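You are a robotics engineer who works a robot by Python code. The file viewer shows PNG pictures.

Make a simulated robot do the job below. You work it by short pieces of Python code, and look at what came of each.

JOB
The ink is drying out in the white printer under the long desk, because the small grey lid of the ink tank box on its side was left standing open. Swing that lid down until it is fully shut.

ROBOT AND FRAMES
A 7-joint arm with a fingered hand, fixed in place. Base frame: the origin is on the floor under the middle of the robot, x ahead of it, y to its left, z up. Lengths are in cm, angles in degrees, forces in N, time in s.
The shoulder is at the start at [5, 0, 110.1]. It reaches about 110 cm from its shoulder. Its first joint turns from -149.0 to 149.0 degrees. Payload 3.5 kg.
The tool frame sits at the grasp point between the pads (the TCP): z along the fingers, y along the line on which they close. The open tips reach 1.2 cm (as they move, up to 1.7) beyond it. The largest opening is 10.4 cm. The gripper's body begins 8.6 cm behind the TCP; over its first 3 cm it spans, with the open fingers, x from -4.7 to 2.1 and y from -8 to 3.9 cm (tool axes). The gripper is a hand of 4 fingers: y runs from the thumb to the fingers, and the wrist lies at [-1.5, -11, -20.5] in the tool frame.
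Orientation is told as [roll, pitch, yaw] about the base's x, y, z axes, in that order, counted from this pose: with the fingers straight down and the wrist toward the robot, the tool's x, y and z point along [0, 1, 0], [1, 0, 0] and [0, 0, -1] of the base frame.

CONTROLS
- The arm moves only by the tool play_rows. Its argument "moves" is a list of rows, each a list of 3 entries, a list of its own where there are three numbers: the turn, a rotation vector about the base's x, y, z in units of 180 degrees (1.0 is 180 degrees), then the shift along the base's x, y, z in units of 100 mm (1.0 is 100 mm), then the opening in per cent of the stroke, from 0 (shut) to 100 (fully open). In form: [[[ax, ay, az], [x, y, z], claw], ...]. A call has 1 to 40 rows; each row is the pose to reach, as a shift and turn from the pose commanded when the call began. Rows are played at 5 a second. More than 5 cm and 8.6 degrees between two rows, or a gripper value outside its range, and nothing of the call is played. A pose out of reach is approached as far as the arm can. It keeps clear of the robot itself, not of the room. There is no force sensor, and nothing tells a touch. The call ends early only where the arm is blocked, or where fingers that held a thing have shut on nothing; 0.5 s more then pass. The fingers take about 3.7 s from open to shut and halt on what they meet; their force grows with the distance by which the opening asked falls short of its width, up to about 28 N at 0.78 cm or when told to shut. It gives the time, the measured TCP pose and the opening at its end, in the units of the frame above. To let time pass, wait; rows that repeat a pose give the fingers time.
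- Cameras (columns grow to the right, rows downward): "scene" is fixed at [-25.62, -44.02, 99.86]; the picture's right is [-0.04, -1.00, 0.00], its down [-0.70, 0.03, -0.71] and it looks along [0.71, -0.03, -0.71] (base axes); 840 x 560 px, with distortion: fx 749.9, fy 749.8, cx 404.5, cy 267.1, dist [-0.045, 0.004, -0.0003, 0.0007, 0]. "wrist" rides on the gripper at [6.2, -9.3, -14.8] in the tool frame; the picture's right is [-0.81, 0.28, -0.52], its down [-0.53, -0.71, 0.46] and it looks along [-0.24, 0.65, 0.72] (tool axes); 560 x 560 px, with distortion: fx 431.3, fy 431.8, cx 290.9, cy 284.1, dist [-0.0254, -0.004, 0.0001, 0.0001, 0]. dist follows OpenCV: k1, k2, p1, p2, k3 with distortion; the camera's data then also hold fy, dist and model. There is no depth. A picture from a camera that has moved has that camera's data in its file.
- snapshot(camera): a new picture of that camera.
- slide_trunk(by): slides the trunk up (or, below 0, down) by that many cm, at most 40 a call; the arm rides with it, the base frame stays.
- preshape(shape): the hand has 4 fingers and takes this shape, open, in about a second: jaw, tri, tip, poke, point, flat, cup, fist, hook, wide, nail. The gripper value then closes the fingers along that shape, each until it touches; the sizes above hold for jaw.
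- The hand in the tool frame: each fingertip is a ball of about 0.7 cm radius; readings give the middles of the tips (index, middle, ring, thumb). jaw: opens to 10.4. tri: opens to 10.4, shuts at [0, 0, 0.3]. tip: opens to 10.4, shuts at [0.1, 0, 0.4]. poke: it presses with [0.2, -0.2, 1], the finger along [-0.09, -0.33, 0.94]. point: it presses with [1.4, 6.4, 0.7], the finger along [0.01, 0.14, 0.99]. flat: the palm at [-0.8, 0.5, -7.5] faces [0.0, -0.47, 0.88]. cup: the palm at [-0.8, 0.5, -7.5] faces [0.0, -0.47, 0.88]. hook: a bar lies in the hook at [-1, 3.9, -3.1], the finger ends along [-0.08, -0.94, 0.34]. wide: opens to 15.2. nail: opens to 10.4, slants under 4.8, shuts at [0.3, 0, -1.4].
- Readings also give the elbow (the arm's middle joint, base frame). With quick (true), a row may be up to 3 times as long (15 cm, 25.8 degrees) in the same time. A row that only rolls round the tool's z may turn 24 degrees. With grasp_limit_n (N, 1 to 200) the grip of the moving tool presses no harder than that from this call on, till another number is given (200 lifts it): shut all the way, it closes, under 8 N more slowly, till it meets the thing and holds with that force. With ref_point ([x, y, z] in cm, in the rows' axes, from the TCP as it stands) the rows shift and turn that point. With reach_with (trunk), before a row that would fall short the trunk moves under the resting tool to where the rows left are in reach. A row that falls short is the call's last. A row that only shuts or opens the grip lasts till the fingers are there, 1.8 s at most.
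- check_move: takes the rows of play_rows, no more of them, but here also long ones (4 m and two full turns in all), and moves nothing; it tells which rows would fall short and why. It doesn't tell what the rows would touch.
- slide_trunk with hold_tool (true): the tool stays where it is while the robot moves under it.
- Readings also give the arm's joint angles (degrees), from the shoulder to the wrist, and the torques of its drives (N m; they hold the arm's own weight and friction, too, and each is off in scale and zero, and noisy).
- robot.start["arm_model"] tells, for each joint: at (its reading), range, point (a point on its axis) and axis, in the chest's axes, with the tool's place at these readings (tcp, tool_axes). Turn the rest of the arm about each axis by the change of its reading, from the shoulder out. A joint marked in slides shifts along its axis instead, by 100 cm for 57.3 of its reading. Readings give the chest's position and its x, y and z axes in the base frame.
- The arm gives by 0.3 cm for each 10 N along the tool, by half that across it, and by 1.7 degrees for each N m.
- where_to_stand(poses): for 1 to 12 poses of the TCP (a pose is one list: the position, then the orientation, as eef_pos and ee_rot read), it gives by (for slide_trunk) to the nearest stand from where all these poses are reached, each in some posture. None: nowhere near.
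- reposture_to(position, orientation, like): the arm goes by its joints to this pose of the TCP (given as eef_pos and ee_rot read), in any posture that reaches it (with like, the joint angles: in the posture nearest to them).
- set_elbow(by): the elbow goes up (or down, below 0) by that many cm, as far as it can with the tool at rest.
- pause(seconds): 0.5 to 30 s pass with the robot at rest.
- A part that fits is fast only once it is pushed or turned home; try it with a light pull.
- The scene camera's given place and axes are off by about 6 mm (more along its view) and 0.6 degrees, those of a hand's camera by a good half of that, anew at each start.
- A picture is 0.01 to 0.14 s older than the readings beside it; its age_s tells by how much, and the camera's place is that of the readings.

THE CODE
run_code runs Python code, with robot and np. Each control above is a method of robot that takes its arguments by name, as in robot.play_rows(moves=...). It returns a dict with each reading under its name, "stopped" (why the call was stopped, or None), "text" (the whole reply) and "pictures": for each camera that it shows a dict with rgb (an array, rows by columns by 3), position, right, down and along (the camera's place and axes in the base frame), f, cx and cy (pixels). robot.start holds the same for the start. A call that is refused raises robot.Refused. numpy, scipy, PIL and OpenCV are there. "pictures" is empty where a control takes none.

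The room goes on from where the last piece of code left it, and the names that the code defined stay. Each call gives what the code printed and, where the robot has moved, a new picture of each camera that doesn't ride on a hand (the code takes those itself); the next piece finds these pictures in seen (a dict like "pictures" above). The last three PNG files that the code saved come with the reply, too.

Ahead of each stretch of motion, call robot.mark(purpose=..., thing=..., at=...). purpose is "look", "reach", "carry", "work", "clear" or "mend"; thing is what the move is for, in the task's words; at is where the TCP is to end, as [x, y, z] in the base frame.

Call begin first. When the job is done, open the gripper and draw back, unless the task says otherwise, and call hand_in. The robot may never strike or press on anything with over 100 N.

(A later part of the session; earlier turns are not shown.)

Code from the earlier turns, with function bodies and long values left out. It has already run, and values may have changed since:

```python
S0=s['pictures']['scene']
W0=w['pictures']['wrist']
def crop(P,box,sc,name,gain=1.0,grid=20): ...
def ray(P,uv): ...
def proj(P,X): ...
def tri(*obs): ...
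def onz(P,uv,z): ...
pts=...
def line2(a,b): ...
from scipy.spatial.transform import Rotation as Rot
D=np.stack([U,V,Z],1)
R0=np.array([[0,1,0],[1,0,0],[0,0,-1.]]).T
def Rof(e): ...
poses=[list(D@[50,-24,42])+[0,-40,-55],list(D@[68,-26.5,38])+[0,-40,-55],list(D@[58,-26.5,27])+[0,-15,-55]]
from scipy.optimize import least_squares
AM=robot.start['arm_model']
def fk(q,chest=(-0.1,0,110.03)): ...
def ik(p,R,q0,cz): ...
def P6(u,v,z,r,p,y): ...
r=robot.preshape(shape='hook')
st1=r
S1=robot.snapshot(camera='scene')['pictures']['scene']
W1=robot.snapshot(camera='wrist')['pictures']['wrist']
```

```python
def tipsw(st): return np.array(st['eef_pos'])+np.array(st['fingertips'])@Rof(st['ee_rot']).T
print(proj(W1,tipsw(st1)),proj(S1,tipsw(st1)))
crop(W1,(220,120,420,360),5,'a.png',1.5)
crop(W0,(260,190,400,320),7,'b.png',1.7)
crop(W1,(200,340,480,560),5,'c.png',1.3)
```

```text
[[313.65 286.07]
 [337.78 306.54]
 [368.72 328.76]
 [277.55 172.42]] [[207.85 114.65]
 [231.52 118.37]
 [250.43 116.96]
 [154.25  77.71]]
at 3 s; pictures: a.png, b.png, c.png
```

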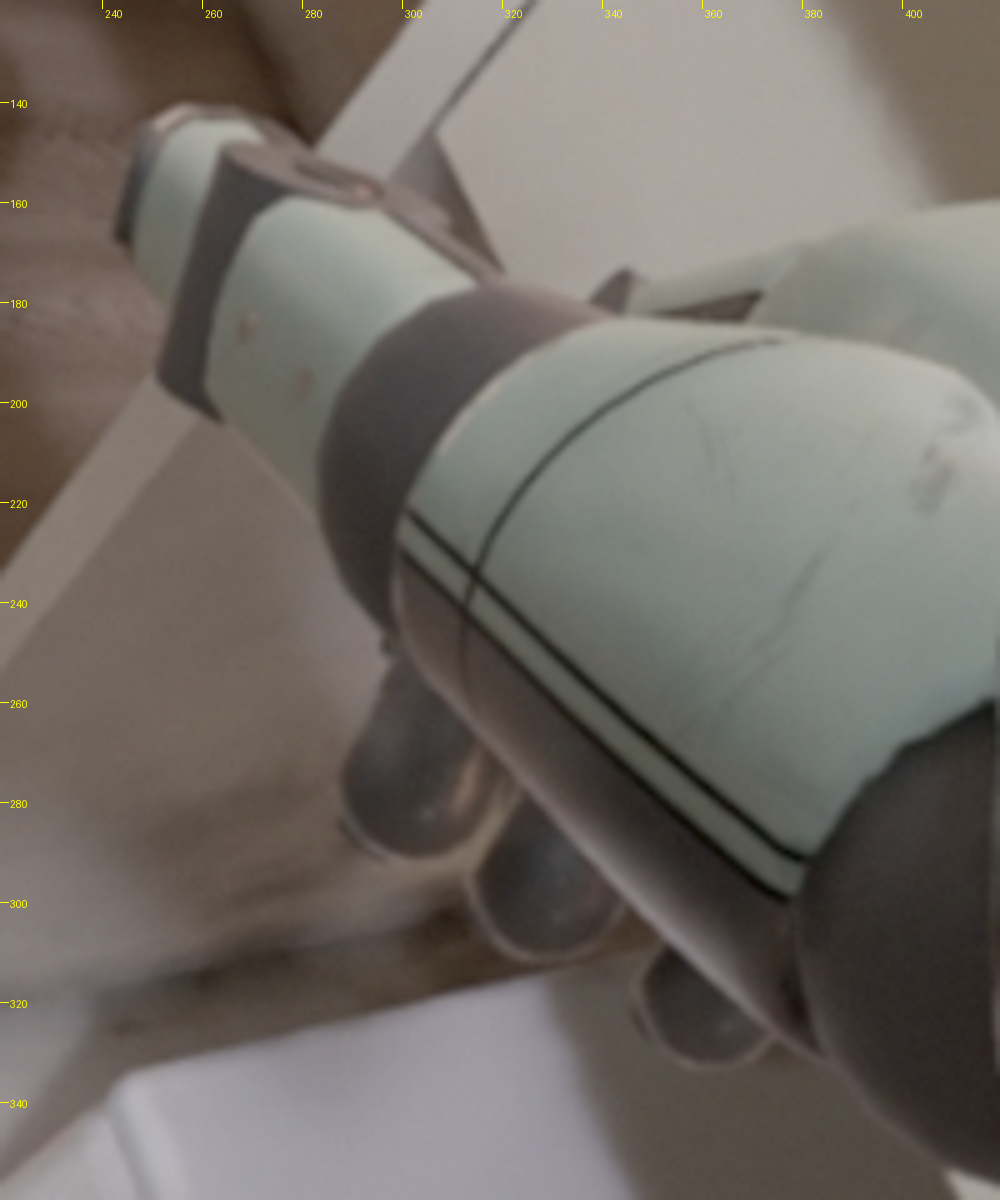

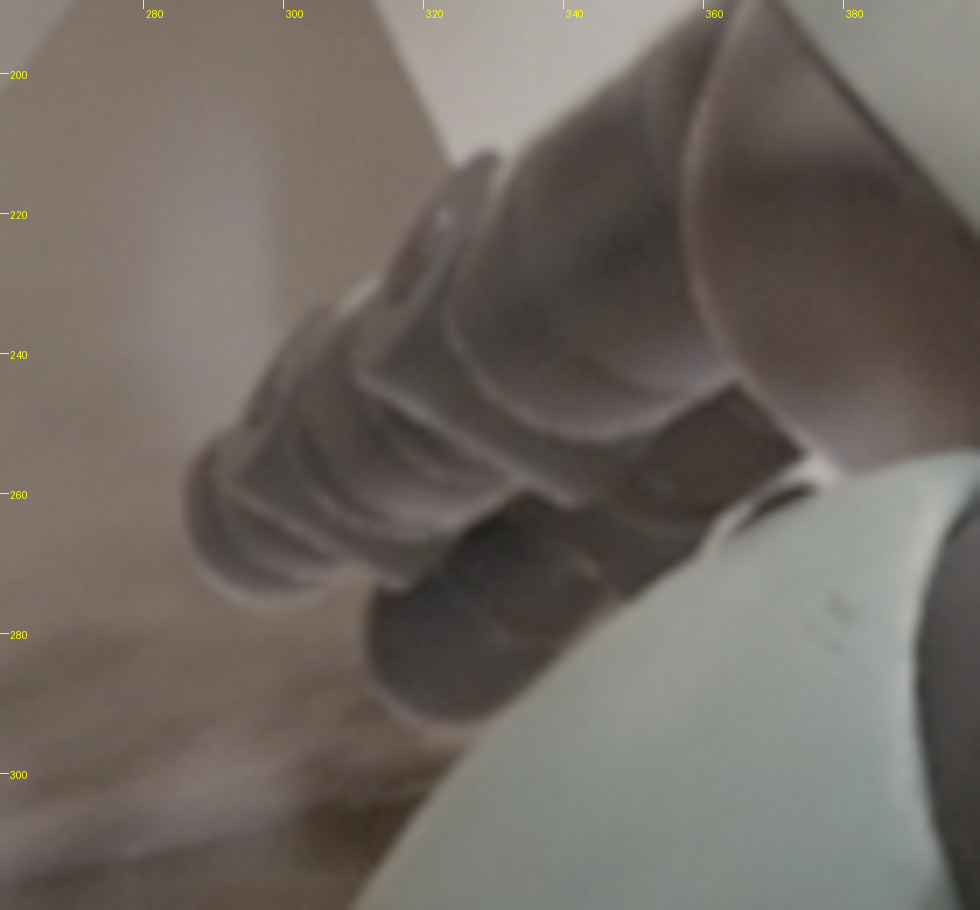

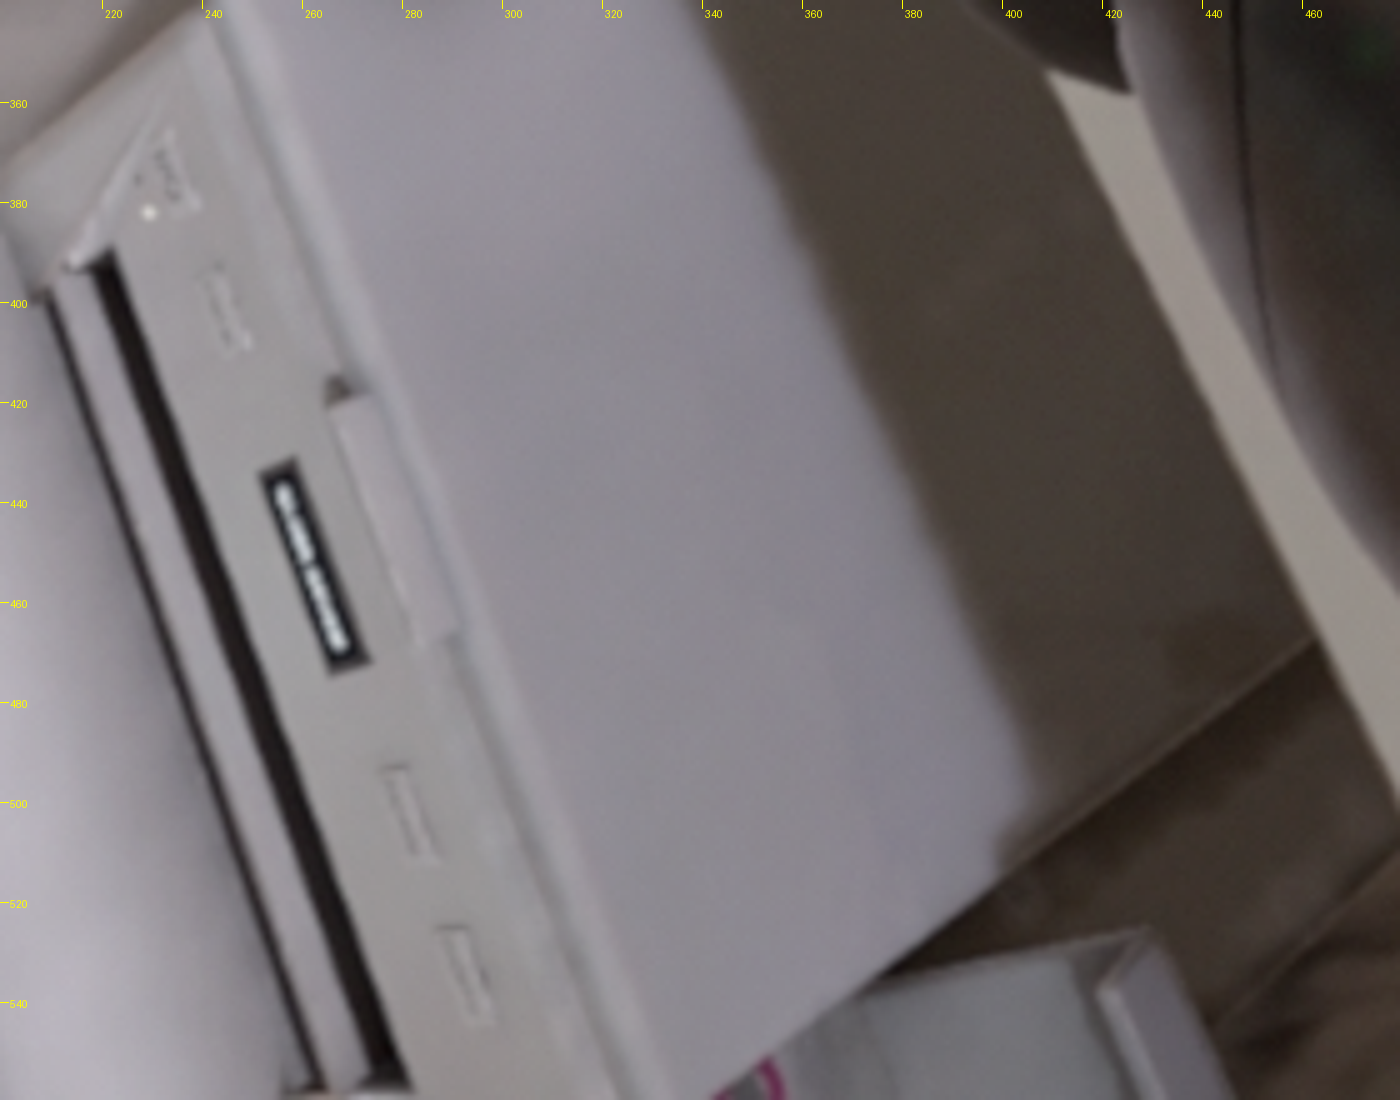

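```python
def corr(P,x):
    B=np.stack([P['right'],P['down'],P['along']],1)
    B2=B@Rot.from_rotvec(np.radians(x[3:6])).as_matrix()
    Q=dict(P);Q['position']=P['position']+B@x[:3];Q['right'],Q['down'],Q['along']=B2.T;return Q
views={'S':S0,'W0':W0,'W1':W1}
obs={k:{'S':a,'W0':b} for k,(a,b) in pts.items() if k not in('shelf corner L','scanner corner','magenta')}
obs['led']['W1']=(229.3,382);obs['copy']['W1']=(292.5,534.5);obs['feed']['W1']=(245,401.5);obs['lid top back L']['W1']=(429,525);obs['lid lip L']['W1']=(419.5,537.5)
obs['disp TL']={'S':(385,339),'W1':(258,430.5)};obs['disp BR']={'S':(417,373),'W1':(265.5,474.5)};obs['disp TR']={'S':(417.5,361.5),'W1':(273.5,471.5)}
obs['foot']={'S':(227,337),'W0':(124,290),'W1':(125.5,287)}
obs['knot']={'S':(217.5,394.5),'W0':(87.5,338),'W1':(88.5,334)}
floor={'foot','knot'}
known=[('S',tipsw(robot.start)[i],uv) for i,uv in enumerate([(197,107),(218,107.5),(238,103),(182.5,197)])]
known+=[('W0',tipsw(robot.start)[i],uv) for i,uv in enumerate([(299,262.5),(325,280)])]
known+=[('W1',tipsw(st1)[i],uv) for i,uv in enumerate([(303,276),(329,296),(361,318)])]
def BA():
    global XS,XW,PT
    ks=list(obs);X0=[tri(*[(views[v],uv) for v,uv in obs[k].items()])[0] for k in ks]
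    ws=[v for v in views if v!='S']
    def f(x,pr=False):
        e=x[12:12+6*len(ws)].reshape(-1,6)
        C={v:corr(views[v],x[6:12]+e[i]) for i,v in enumerate(ws)};C['S']=corr(S0,x[:6])
        r=[x[:6]/[.6,.6,.9,.6,.6,.6],x[6:12]/[.35,.35,.5,.35,.35,.35],(e/[.08,.08,.08,.12,.12,.12]).ravel()]
        for k,X in zip(ks,x[12+6*len(ws):].reshape(-1,3)):
            rr=[proj(C[v],X)[0]-uv for v,uv in obs[k].items()];r+=rr
            if k in floor:r.append([X[2]/.2])
            if pr:print(k,D.T@X,np.abs(rr).max().round(1))
        for v,X,uv in known:
            r.append((proj(C[v],X)[0]-uv)/3)
            if pr:print(v,r[-1]*3,end=' ')
        return np.concatenate(r)
    s=least_squares(f,np.r_[np.zeros(12+6*len(ws)),np.ravel(X0)],loss='soft_l1',diff_step=None)
    f(s.x,True);XS,XW=s.x[:6],s.x[6:12];print('\n',XS,XW)
    PT=dict(zip(ks,s.x[12+6*len(ws):].reshape(-1,3)))
BA()
Sc=corr(S0,XS);W0c=corr(W0,XW);W1c=corr(W1,XW)
print('desk bot',[D.T@p for p in line2((Sc,(262,0),(839,270)),(W0c,(372,0),(485,178)))])
print('drawer',[D.T@p for p in line2((Sc,(247,88),(604,285.5)),(W0c,(299,158),(479,538)))])
def path(st,wps,claw=100,step=2.5,astep=6,ease=True):
    # wps: list of (pos,R); smooth spline through them, eased
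    from scipy.interpolate import PchipInterpolator
    p0=np.array(st['eef_pos']);Rs=Rof(st['ee_rot'])
    K=[np.zeros(6)]+[np.r_[np.array(p)-p0,np.degrees(Rot.from_matrix(R@Rs.T).as_rotvec())] for p,R in wps]
    K=np.array(K);d=np.diff(K,axis=0)
    L=np.r_[0,np.cumsum(np.maximum(np.linalg.norm(d[:,:3],axis=1)/step,np.linalg.norm(d[:,3:],axis=1)/astep))]
    n=int(np.ceil(L[-1]*1.2))+1;t=np.arange(1,n+1)/n
    if ease:t=.5*t+.5*(3*t*t-2*t**3)
    Y=PchipInterpolator(L,K)(t*L[-1])
    return [[(y[3:]/180).tolist(),(y[:3]/10).tolist(),claw] for y in Y]
HP=np.array([[x,y,z] for x in(-3.7,1.6) for y,z in((2.7,-1),(4,-.2),(6.5,-1.2),(7.4,-3.5),(5,-8))]+[[-4.7,3.5,-8],[-4.7,0,-7.5],[-4.7,-5,-10],[2.1,-5,-10],[5.7,5,-4],[4.8,5,-3.5],[6.2,-9.3,-14.8]])
def show(st,rows,cz=None):
    p0=np.array(st['eef_pos']);Rs=Rof(st['ee_rot']);q=st['joint angles'];cz=cz or st['chest position'][2]
    for r in rows:
        p=p0+10*np.array(r[1]);R=Rot.from_rotvec(np.pi*np.array(r[0])).as_matrix()@Rs
        q,_=ik(p,R,q,cz);H=(p+HP@R.T)@D
        print(D.T@p,'q',q[[0,1,2,4,5,6]].round(1),'umax %.1f vmin %.1f zmin %.1f'%(H[:,0].max(),H[:,1].min(),H[:,2].min()),'wrist',D.T@(p+R@[-1.5,-11,-20.5]))
rows=path(st1,[(D@[38,-14,65.5],Rof([0,-4,-18]))]);show(st1,rows);print(robot.check_move(moves=rows)['text'])
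```

```text
led [58.48  1.39 22.83] 0.2
tray lip L [48.98  4.71 15.16] 0.3
panel L bot [55.44 16.44  8.52] 0.2
copy [ 58.47 -19.85  24.9 ] 0.3
feed [58.63 -2.15 24.79] 0.8
lid top back L [ 69.59 -24.42  36.86] 0.4
lid lip L [ 66.52 -24.4   37.84] 0.5
slot TL [58.72  1.25 19.57] 0.9
disp TL [58.57 -6.4  25.7 ] 0.2
disp BR [ 58.47 -12.02  23.63] 0.1
disp TR [ 58.56 -11.94  25.8 ] 0.1
foot [56.29 28.92  0.  ] 0.4
knot [47.45 20.52  0.  ] 0.6
S [-0.05  0.65] S [-0.87  0.41] S [-0.49 -0.37] S [ 0.55 -3.21] W0 [ 1.75 -1.75] W0 [ 0.05 -1.99] W1 [1.24 1.11] W1 [-0.28  1.97] W1 [-1.74  1.97] 
 [-0.07 -0.37  0.23  0.22  1.15  0.31] [ 0.48  0.35 -0.24  0.05 -0.06 -0.07]
desk bot [array([50.91,  0.2 , 71.69]), array([ 50.09, -47.89,  72.14])]
drawer [array([56.18, 11.69, 56.15]), array([ 56.13, -33.29,  56.17])]
[38.75 -5.66 63.96] q [  77.6   53.9    0.3   47.1  -53.7 -104.4] umax 46.7 vmin -12.6 zmin 64.2 wrist [ 31.54 -14.36  84.35]
[38.6  -7.33 64.27] q [  80.4   54.1    0.3   47.9  -53.8 -104.4] umax 46.6 vmin -14.3 zmin 64.6 wrist [ 30.72 -15.75  84.53]
[38.43 -9.26 64.62] q [  83.5   54.5    0.3   48.7  -53.9 -104.2] umax 46.5 vmin -16.2 zmin 65.0 wrist [ 29.79 -17.32  84.72]
[ 38.25 -11.19  64.98] q [  86.5   55.     0.4   49.6  -54.  -103.9] umax 46.3 vmin -18.1 zmin 65.4 wrist [ 28.89 -18.84  84.91]
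[ 38.1  -12.86  65.29] q [  88.9   55.4    0.4   50.3  -54.  -103.5] umax 46.2 vmin -19.7 zmin 65.7 wrist [ 28.13 -20.12  85.07]
[ 38.  -14.   65.5] q [  90.5   55.7    0.5   50.8  -54.  -103.1] umax 46.0 vmin -20.8 zmin 66.0 wrist [ 27.63 -20.97  85.18]
every row is in reach
fingertips at the last pose, as now bent (base frame): [[20.5, -37.0, 67.4], [20.3, -39.0, 66.7], [19.4, -40.4, 67.1], [23.0, -33.5, 70.1]]
at 3 s; pictures: scene
```

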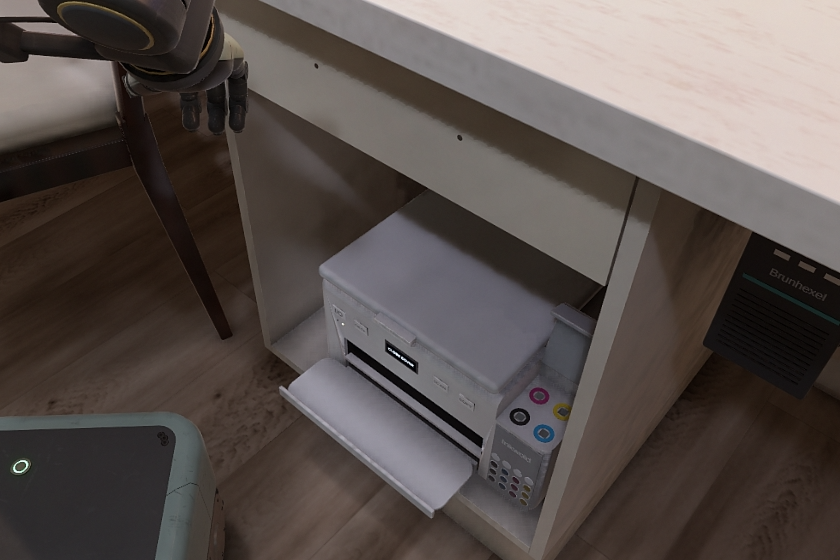

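```python
tgt=D@[38.5,-20,69]
rows=path(st1,[(tgt,Rof([0,-8,-28]))]);show(st1,rows);c=robot.check_move(moves=rows)['text'];print(c)
assert 'every row' in c
robot.mark(purpose='reach',thing='grey lid of the ink tank box',at=[tgt[0],tgt[1],34.0])
r=robot.play_rows(moves=rows);print(r['text'])
W2=robot.snapshot(camera='wrist')['pictures']['wrist'];st2=r
if not r['stopped']:
    r=robot.slide_trunk(by=-35);print(r['text'])
st3=r
S3=robot.snapshot(camera='scene')['pictures']['scene'];W3=robot.snapshot(camera='wrist')['pictures']['wrist']
crop(W2,(0,0,560,560),2,'a.png',1.3,40)
crop(W3,(0,0,560,560),2,'b.png',1.3,40)
```

```text
[38.83 -5.64 64.13] q [  77.6   54.1    0.3   47.1  -53.9 -104.4] umax 46.7 vmin -12.6 zmin 64.4 wrist [ 31.6  -14.37  84.51]
[38.79 -7.22 64.66] q [  80.2   54.6    0.3   47.8  -54.2 -104.3] umax 46.8 vmin -14.2 zmin 65.0 wrist [ 30.89 -15.71  84.88]
[38.75 -9.11 65.31] q [  83.2   55.4    0.3   48.7  -54.6 -104.2] umax 46.8 vmin -16.1 zmin 65.7 wrist [ 30.06 -17.28  85.33]
[ 38.7  -11.19  66.01] q [  86.3   56.2    0.3   49.7  -55.  -103.7] umax 46.7 vmin -18.1 zmin 66.4 wrist [ 29.16 -18.96  85.81]
[ 38.65 -13.33  66.74] q [  89.4   57.1    0.3   50.6  -55.3 -103.1] umax 46.6 vmin -20.2 zmin 67.2 wrist [ 28.28 -20.63  86.3 ]
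[ 38.61 -15.41  67.44] q [  92.1   58.1    0.4   51.5  -55.5 -102.2] umax 46.5 vmin -22.1 zmin 68.0 wrist [ 27.46 -22.19  86.77]
[ 38.56 -17.3   68.09] q [  94.5   59.     0.5   52.3  -55.6 -101.2] umax 46.4 vmin -23.9 zmin 68.7 wrist [ 26.75 -23.56  87.18]
[ 38.53 -18.87  68.62] q [  96.3   59.7    0.5   53.   -55.6 -100.3] umax 46.2 vmin -25.3 zmin 69.3 wrist [ 26.18 -24.67  87.53]
[ 38.5 -20.   69. ] q [ 97.5  60.3   0.6  53.5 -55.6 -99.5] umax 46.1 vmin -26.3 zmin 69.8 wrist [ 25.79 -25.45  87.77]
every row is in reach
fingertips at the last pose, as now bent (base frame): [[16.4, -42.1, 71.1], [15.9, -44.0, 70.4], [14.7, -45.3, 70.8], [19.3, -39.0, 73.9]]
time_s: 5.9
eef_pos: [13.32, -41.38, 69.01]
ee_rot: [0.2, -8.2, -28.1]
finger_gap: 3.99
shape: hook
fingertips: [[0.77, 3.25, -1.55], [-1.17, 3.67, -1.04], [-2.83, 3.04, -1.59], [4.97, 4.86, -4.26]]
joint angles: [97.2, 60.4, 0.6, 0.6, 53.4, -55.5, -99.0]
joint torques: [-0.93, 13.02, -18.73, -13.28, 0.51, -0.15, 0.31]
elbow: [1.46, -27.83, 92.9]
joints allow a turn about the tool's z of: [0.0, -110.0]
trunk travel left (down, up): [-57.2, 13.8]
chest position: [-0.13, -0.03, 108.59]
chest axes: [[1.0, 0.0, 0.0011], [0.0, 1.0, 0.0002], [-0.0011, -0.0002, 1.0]]
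time_s: 10.7
eef_pos: [13.22, -41.48, 34.14]
ee_rot: [0.2, -8.2, -28.1]
finger_gap: 3.99
shape: hook
fingertips: [[0.77, 3.25, -1.55], [-1.17, 3.67, -1.04], [-2.83, 3.04, -1.59], [4.97, 4.86, -4.26]]
joint angles: [97.2, 60.2, 0.6, 0.6, 53.5, -55.4, -99.3]
joint torques: [-0.73, 11.99, -18.09, -12.59, 0.62, -0.14, 0.26]
elbow: [1.22, -27.63, 57.77]
trunk travel left (down, up): [-22.2, 48.8]
chest position: [-0.09, 0.01, 73.83]
chest axes: [[1.0, 0.0, 0.0011], [0.0, 1.0, 0.0002], [-0.0011, -0.0002, 1.0]]
at 11 s; pictures: scene, a.png, b.png
```

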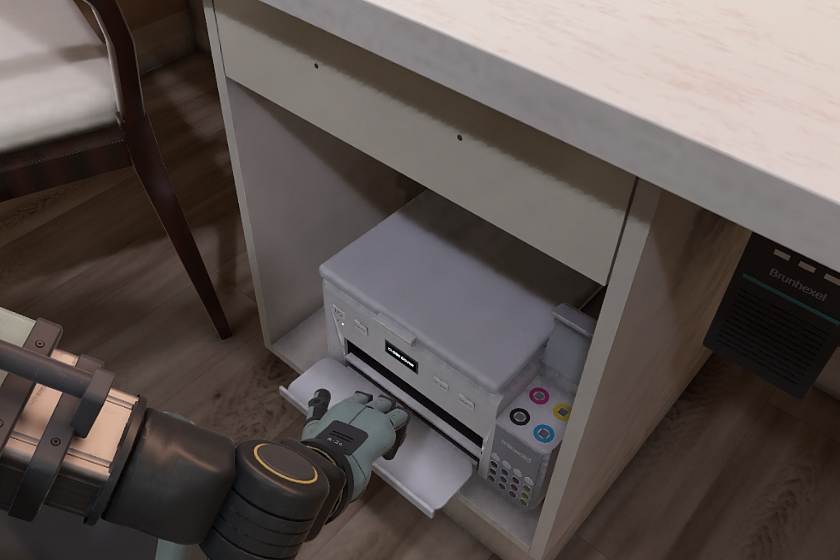

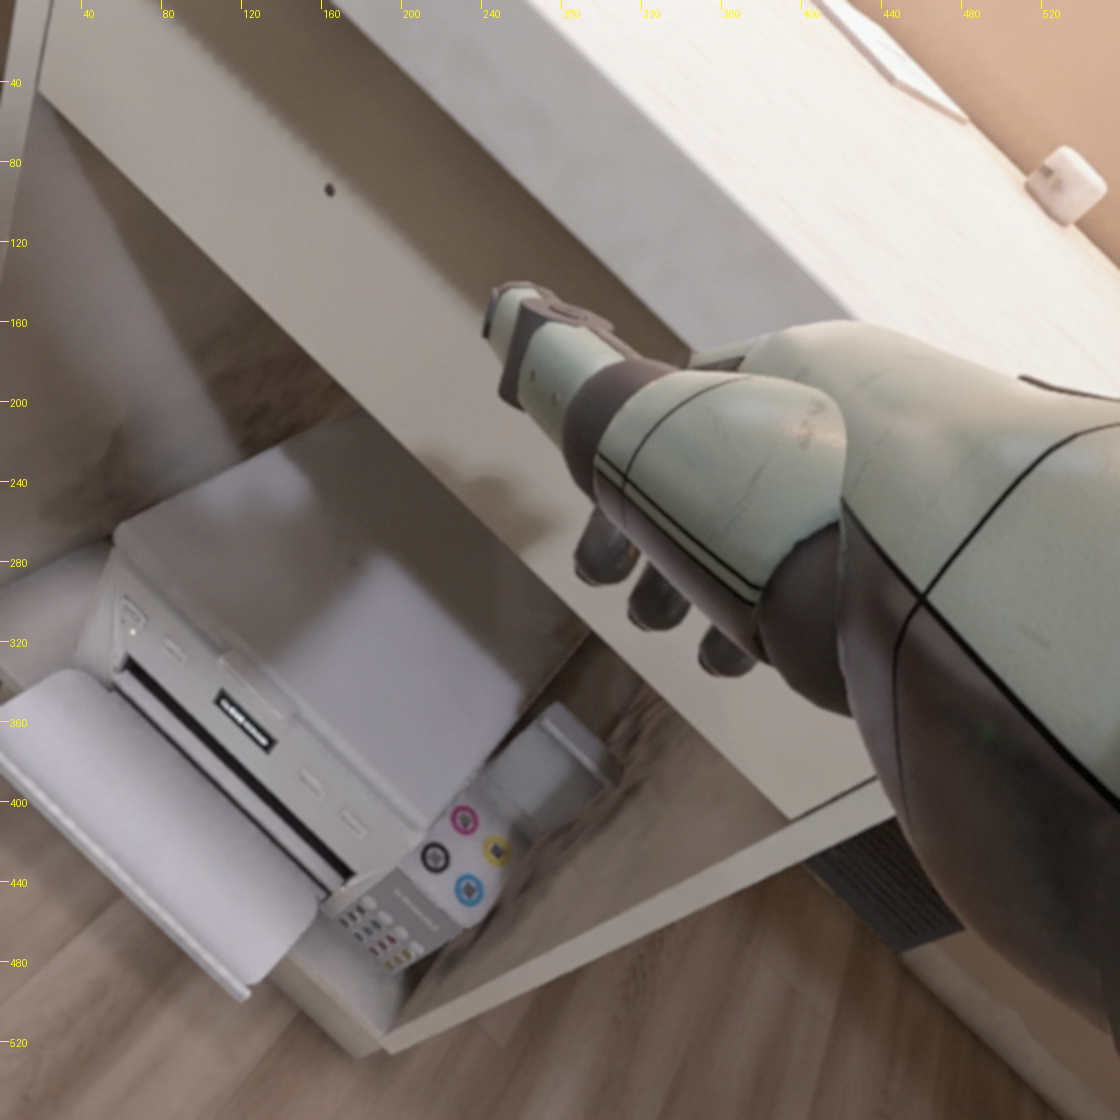

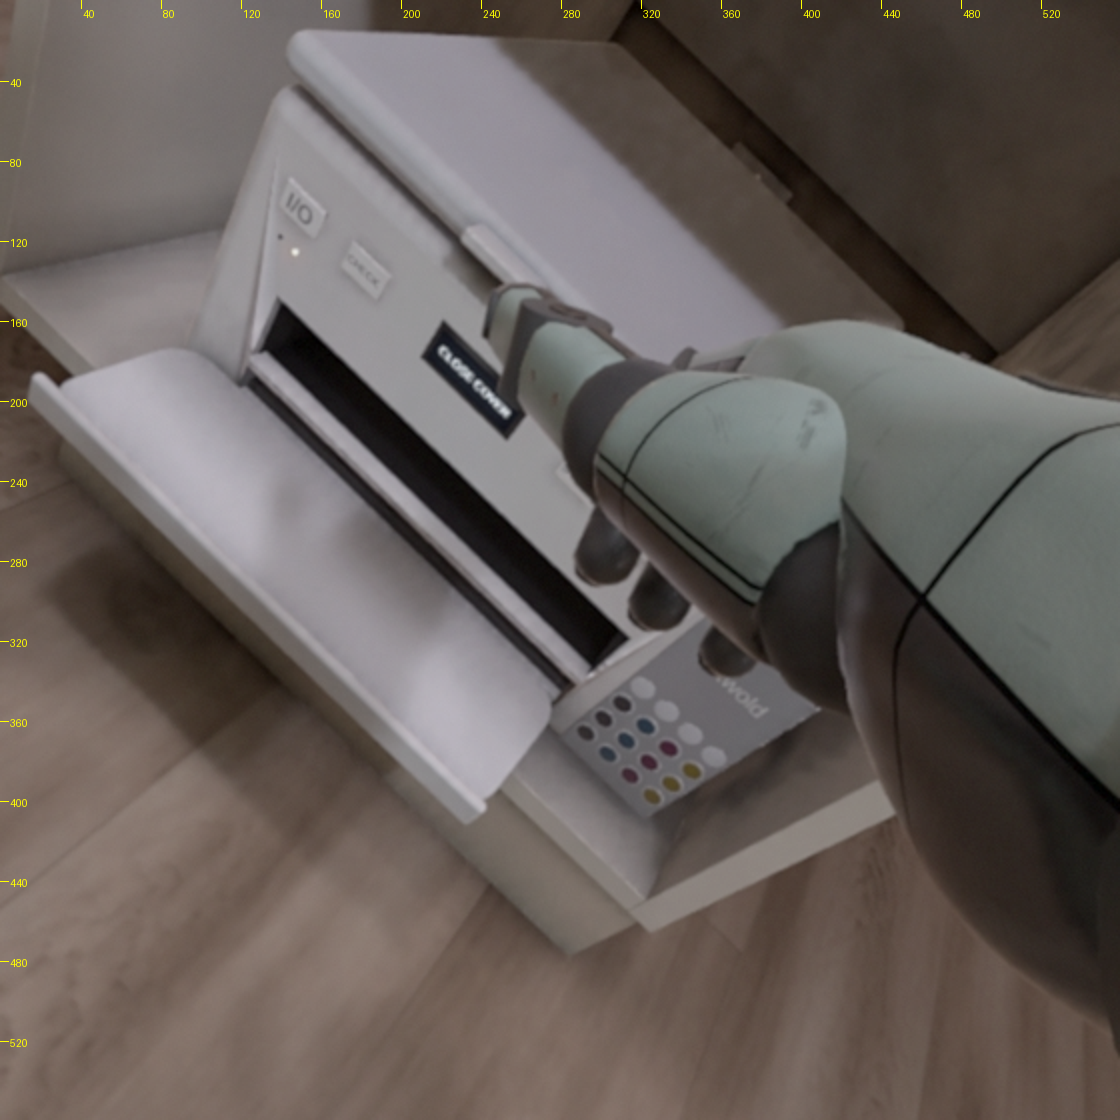

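```python
crop(W2,(190,335,330,475),8,'a.png',1.5,10)
crop(S3,(480,290,610,460),7,'b.png',1.5,10)
crop(S3,(280,360,440,500),7,'c.png',1.5,10)
print(proj(Sc,tipsw(st3)))
for n,W in(('2',W2),('3',W3)):
    for k in('led','disp TL','disp BR','disp TR','lid top back L','lid lip L'):print(n,k,proj(corr(W,XW),PT[k]))
```

```text
[[355.17 433.06]
 [374.99 438.85]
 [387.01 448.16]
 [322.02 391.83]]
2 led [[ 67.41 315.58]]
2 disp TL [[111.7  343.34]]
2 disp BR [[135.01 377.4 ]]
2 disp TR [[139.92 370.31]]
2 lid top back L [[279.51 351.17]]
2 lid lip L [[273.25 360.72]]
3 led [[148.41 129.86]]
3 disp TL [[221.35 164.98]]
3 disp BR [[253.87 223.3 ]]
3 disp TR [[265.63 207.05]]
3 lid top back L [[474.45 185.07]]
3 lid lip L [[479.99 187.  ]]
at 11 s; pictures: a.png, b.png, c.png
```

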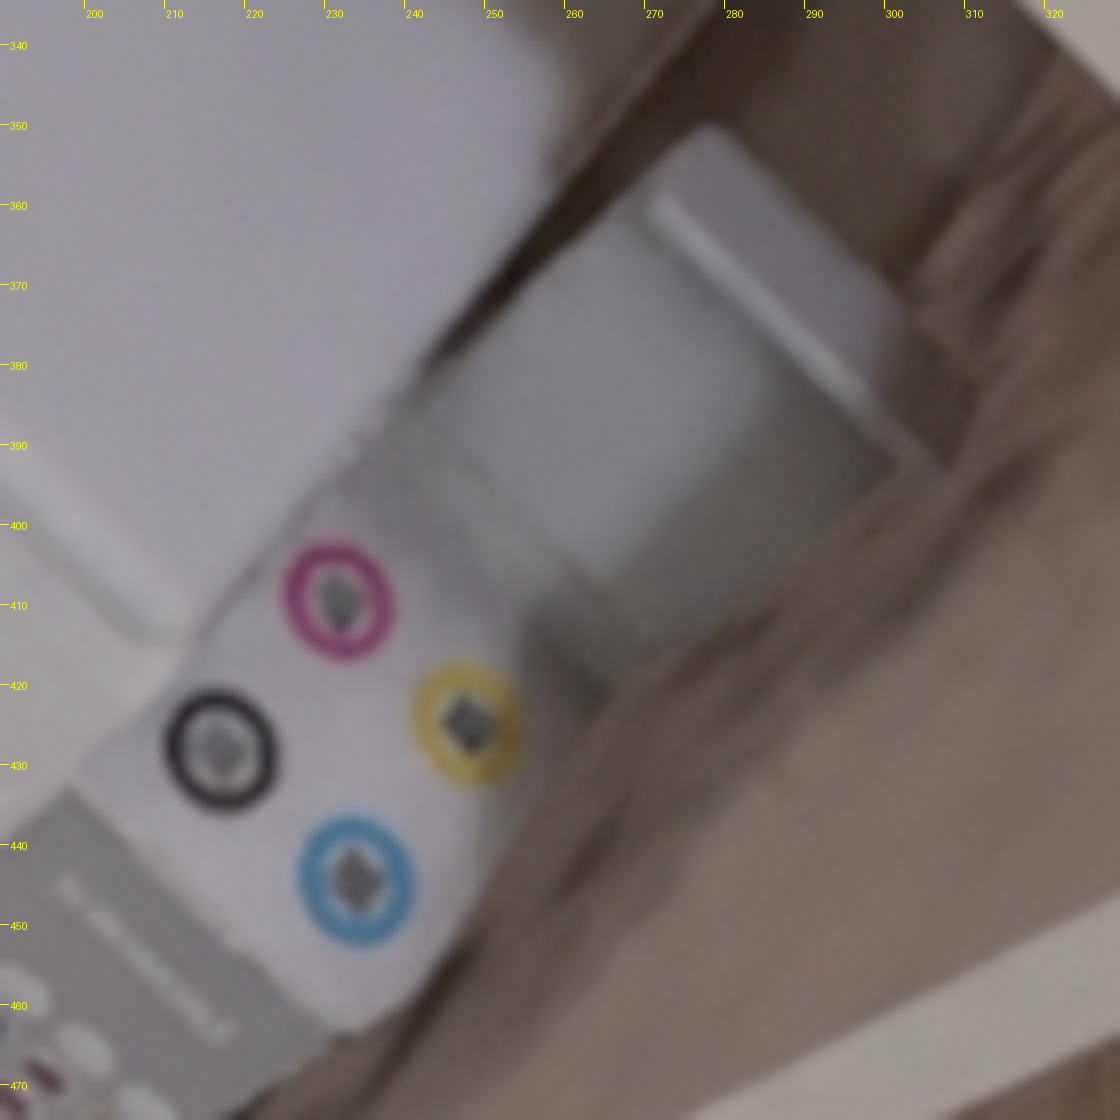

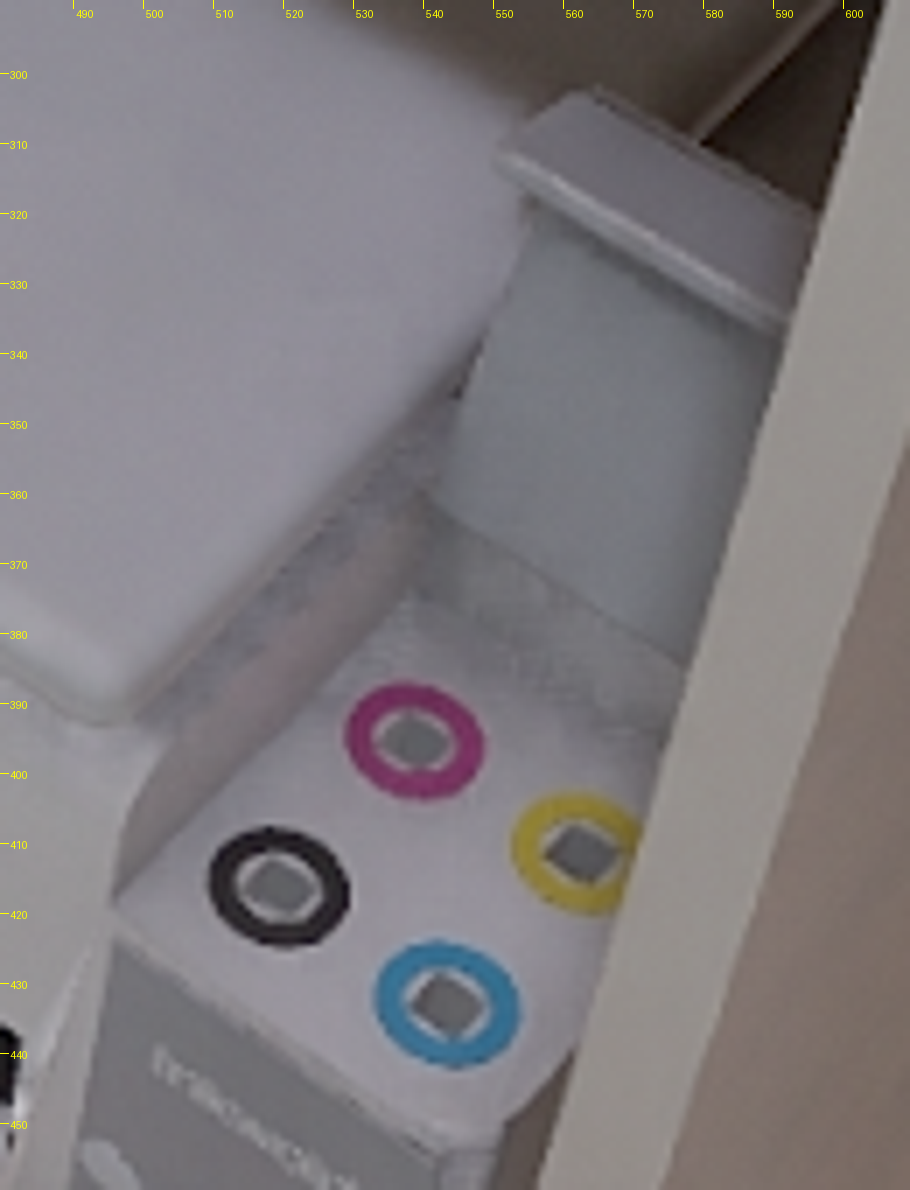

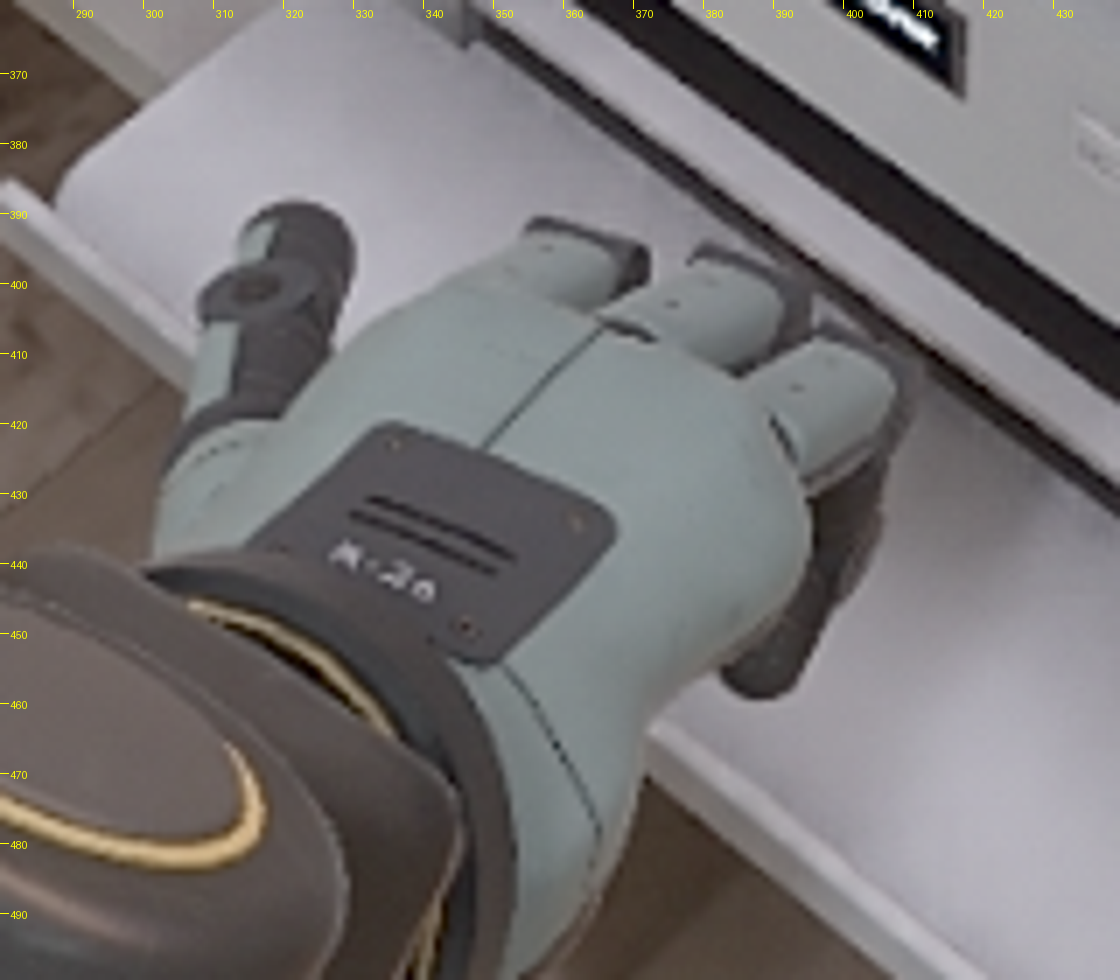

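```python
views.update(W2=W2,W3=W3)
obs['led'].update(W2=(66.3,315.8),W3=(147.2,125.6))
obs['disp TL'].update(W2=(111,344),W3=(221.5,160));obs['disp BR'].update(W2=(134,376.5),W3=(253.5,219));obs['disp TR'].update(W2=(138.5,369.5))
obs['lid top back L'].update(W2=(278.5,349.5),S=(563.5,302));obs['lid lip L'].update(W2=(271.5,359))
obs['feed']['W3']=(182,134.5)
obs['mag']={'S':(538.7,395.3),'W2':(231.8,409.5)};obs['blk']={'S':(519.4,416.2),'W2':(217.2,428.3)};obs['cyan']={'S':(543.4,433),'W2':(234,444.5)};obs['yel']={'S':(562.7,411.4),'W2':(248,425)}
obs['hole']={'S':(316,65.5),'W2':(164.3,94.5)}
obs['drawer BR']={'S':(604.5,285.5),'W2':(395,409)};obs['drawer BL']={'S':(226,75),'W2':(19,45),'W0':(299,158),'W1':(306,145)}
obs['dot y3']={'S':(523,501),'W3':(325.5,398)};obs['dot k3']={'S':(491,478),'W3':(292.3,366)};obs['dot m1']={'S':(515.3,480),'W3':(333.8,373.7)}
obs['shelf R']={'S':(529,551),'W3':(323,449),'W2':(194,516)}
obs['tank FL']={'S':(495.5,422),'W2':(198,432.5)}
known+=[('S',tipsw(st3)[2],(388,452.5)),('S',tipsw(st3)[3],(322,396))]
BA()
Sc=corr(S0,XS);W2c=corr(W2,XW);W3c=corr(W3,XW);W1c=corr(W1,XW)
def onp(P,uv,ax,val):
    o,d=ray(P,uv);o=D.T@o;d=D.T@d;return o+d*(val-o[ax])/d[ax]
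zt=PT['lid top back L'][2]
print('lid top back R',onp(W2c,(313,383),2,zt),'lip R',onp(W2c,(308,394),2,PT['lid lip L'][2]))
vl=(D.T@PT['lid top back L'])[1]
print('lid bottom L',onp(Sc,(542,361),1,vl),onp(W2c,(240.5,384),1,vl),onp(W1c,(370,538),1,vl))
print('step bottom',onp(Sc,(540,375),2,PT['mag'][2]))
print('tank FR',onp(Sc,(549,455),2,PT['mag'][2]),onp(W2c,(234,464),2,PT['mag'][2]))
print('scanner right edge',[D.T@p for p in line2((Sc,(579,309),(598,290)),(W1c,(380,532),(460,468)))])
print('scanner FR',D.T@tri((Sc,(495,388)),(W2c,(210,412)))[0])
print('scanner left edge',[D.T@p for p in line2((W3c,(155,15),(305,21)),(Sc,(325,262),(427,188)))])
```

```text
led [58.35  1.38 23.26] 0.3
tray lip L [49.02  4.74 15.49] 0.4
panel L bot [55.46 16.42  8.81] 0.2
copy [ 58.31 -19.6   25.39] 0.3
feed [58.46 -2.07 25.24] 0.9
lid top back L [ 69.08 -24.02  37.47] 0.7
lid lip L [ 66.21 -24.05  38.25] 0.9
slot TL [58.62  1.29 19.97] 0.9
disp TL [58.34 -6.41 26.28] 0.7
disp BR [ 58.35 -11.87  24.1 ] 0.4
disp TR [ 58.41 -11.78  26.26] 0.2
foot [56.43 28.98  0.01] 0.6
knot [47.63 20.6   0.02] 0.7
mag [ 64.6  -25.67  25.78] 0.1
blk [ 60.61 -25.68  25.76] 0.1
cyan [ 60.59 -29.08  25.76] 0.1
yel [ 64.59 -29.1   25.77] 0.1
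hole [55.5  -0.54 63.73] 0.1
drawer BR [ 55.33 -33.08  56.96] 0.4
drawer BL [55.59 14.57 56.74] 0.8
dot y3 [ 58.17 -29.76  13.91] 0.5
dot k3 [ 58.13 -24.83  13.88] 0.0
dot m1 [ 58.15 -28.11  17.28] 0.2
shelf R [ 55.29 -33.34  10.93] 4.0
tank FL [ 58.32 -23.95  25.35] 0.2
S [-0.04 -0.5 ] S [-0.55 -0.66] S [ 0.16 -1.46] S [-0.07 -2.94] W0 [ 1.24 -1.14] W0 [-0.16 -1.2 ] W1 [0.2  1.13] W1 [-0.88  2.28] W1 [-1.87  2.58] S [ 0.44 -0.32] S [ 0.77 -1.16] 
 [-0.26 -0.55  1.18  0.21  1.15  0.12] [ 0.54  0.32  0.02  0.04 -0.07 -0.  ]
lid top back R [ 69.2  -30.98  37.47] lip R [ 66.3  -30.96  38.25]
lid bottom L [ 66.97 -24.02  28.74] [ 67.45 -24.02  27.99] [ 66.39 -24.02  29.52]
step bottom [ 67.23 -24.06  25.78]
tank FR [ 58.6  -31.2   25.78] [ 58.36 -30.74  25.78]
scanner right edge [array([ 75.17, -23.56,  30.96]), array([ 79.73, -23.55,  30.83])]
scanner FR [ 58.71 -22.92  30.62]
scanner left edge [array([58.83,  5.03, 31.67]), array([91.1 ,  5.67, 31.24])]
at 11 s; pictures: none, as the robot has not moved
```

```python
F=np.array([-1.17,3.67,-1.04])
def pose(u,v,z,p=32,yaw=-52,roll=0):
    R=Rot.from_euler('yxz',[-p,roll,yaw],degrees=True).as_matrix()@R0
    return D@np.array([u,v,z])-R@F,R
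wp=[pose(53,-24.8,40,22,-44),pose(63.5,-27.2,41.2,32,-52)]
rows=path(st3,wp,step=2.2,astep=5);show(st3,rows);c=robot.check_move(moves=rows)['text'];print(c)
assert 'every row' in c
robot.mark(purpose='reach',thing='grey lid of the ink tank box',at=wp[-1][0].tolist())
st4=robot.play_rows(moves=rows);print(st4['text']);print(tipsw(st4)@D)
S4=robot.snapshot(camera='scene')['pictures']['scene'];W4=robot.snapshot(camera='wrist')['pictures']['wrist']
crop(W4,(0,0,560,560),2,'a.png',1.5,40)
crop(S4,(380,220,680,560),3,'b.png',1.4)
W4c=corr(W4,XW)
for k in('lid top back L','lid lip L','mag','blk','cyan','yel'):print(k,proj(W4c,PT[k]))
print(proj(Sc,tipsw(st4)))
```

```text
[ 39.57 -20.34  34.54] q [ 97.   60.5   0.7  55.4 -54.5 -98.9] umax 47.0 vmin -26.6 zmin 35.4 wrist [ 26.27 -25.58  52.96]
[ 40.75 -20.8   35.05] q [ 96.5  60.8   0.8  57.5 -53.  -98.3] umax 48.0 vmin -26.9 zmin 36.0 wrist [ 26.77 -25.64  53.06]
[ 42.18 -21.32  35.63] q [ 95.8  61.2   0.9  60.  -51.1 -97.6] umax 49.2 vmin -27.3 zmin 36.7 wrist [ 27.43 -25.68  53.15]
[ 43.81 -21.88  36.22] q [ 94.8  61.6   1.   62.9 -48.8 -97. ] umax 50.5 vmin -27.6 zmin 37.4 wrist [ 28.27 -25.68  53.18]
[ 45.6  -22.45  36.79] q [ 93.6  61.9   1.2  66.  -46.3 -96.6] umax 52.0 vmin -27.9 zmin 38.2 wrist [ 29.28 -25.64  53.13]
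[ 47.5  -23.01  37.26] q [ 92.3  62.2   1.4  69.3 -43.7 -96.7] umax 53.5 vmin -28.2 zmin 38.8 wrist [ 30.46 -25.58  52.96]
[ 49.47 -23.55  37.6 ] q [ 90.8  62.3   1.6  72.8 -41.  -97.2] umax 55.2 vmin -28.5 zmin 39.3 wrist [ 31.78 -25.51  52.65]
[ 51.47 -24.06  37.82] q [ 89.3  62.4   1.9  76.5 -38.5 -98.3] umax 57.0 vmin -28.8 zmin 39.6 wrist [ 33.19 -25.43  52.22]
[ 53.45 -24.49  38.01] q [ 87.8  62.5   2.2  80.3 -36.  -99.7] umax 58.9 vmin -29.2 zmin 39.9 wrist [ 34.66 -25.32  51.79]
[ 55.36 -24.86  38.16] q [  86.4   62.6    2.6   84.   -33.8 -101.3] umax 60.7 vmin -29.5 zmin 40.2 wrist [ 36.14 -25.18  51.35]
[ 57.14 -25.17  38.27] q [  85.    62.7    2.9   87.6  -31.8 -103.2] umax 62.4 vmin -29.8 zmin 40.4 wrist [ 37.57 -25.04  50.93]
[ 58.73 -25.41  38.33] q [  83.8   62.8    3.2   90.9  -30.2 -105.1] umax 63.9 vmin -30.0 zmin 40.5 wrist [ 38.87 -24.92  50.54]
[ 60.07 -25.6   38.37] q [  82.9   62.8    3.4   93.8  -29.  -107. ] umax 65.2 vmin -30.1 zmin 40.6 wrist [ 40.   -24.82  50.2 ]
[ 61.1  -25.73  38.37] q [  82.1   62.9    3.6   96.   -28.2 -108.5] umax 66.1 vmin -30.2 zmin 40.7 wrist [ 40.88 -24.75  49.93]
every row is in reach
fingertips at the last pose, as now bent (base frame): [[26.9, -62.4, 41.3], [25.8, -64.1, 41.0], [23.9, -64.5, 41.2], [30.2, -59.8, 44.4]]
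time_s: 14.0
eef_pos: [25.08, -61.26, 38.22]
ee_rot: [-0.3, -31.8, -51.8]
finger_gap: 3.99
shape: hook
fingertips: [[0.77, 3.25, -1.55], [-1.17, 3.67, -1.04], [-2.83, 3.04, -1.59], [4.97, 4.86, -4.26]]
joint angles: [81.8, 63.0, 3.6, 3.6, 95.7, -27.6, -108.4]
joint torques: [-0.83, 16.01, -16.45, -11.73, 0.4, -0.38, 0.29]
elbow: [10.5, -37.44, 54.6]
joints allow a turn about the tool's z of: [20.0, -130.0]
trunk travel left (down, up): [-22.2, 48.8]
chest position: [-0.08, 0.0, 73.83]
chest axes: [[1.0, 0.0, 0.001], [0.0, 1.0, 0.0003], [-0.001, -0.0003, 1.0]]
[[ 63.08 -25.04  41.25]
 [ 63.46 -27.04  41.04]
 [ 62.44 -28.59  41.19]
 [ 63.53 -20.85  44.38]]
lid top back L [[232.59 280.85]]
lid lip L [[242.42 293.17]]
mag [[146.57 482.54]]
blk [[134.17 549.43]]
cyan [[194.22 567.51]]
yel [[198.43 501.23]]
[[546.04 313.5 ]
 [563.91 322.44]
 [571.43 334.8 ]
 [519.41 270.9 ]]
at 14 s; pictures: scene, a.png, b.png
```

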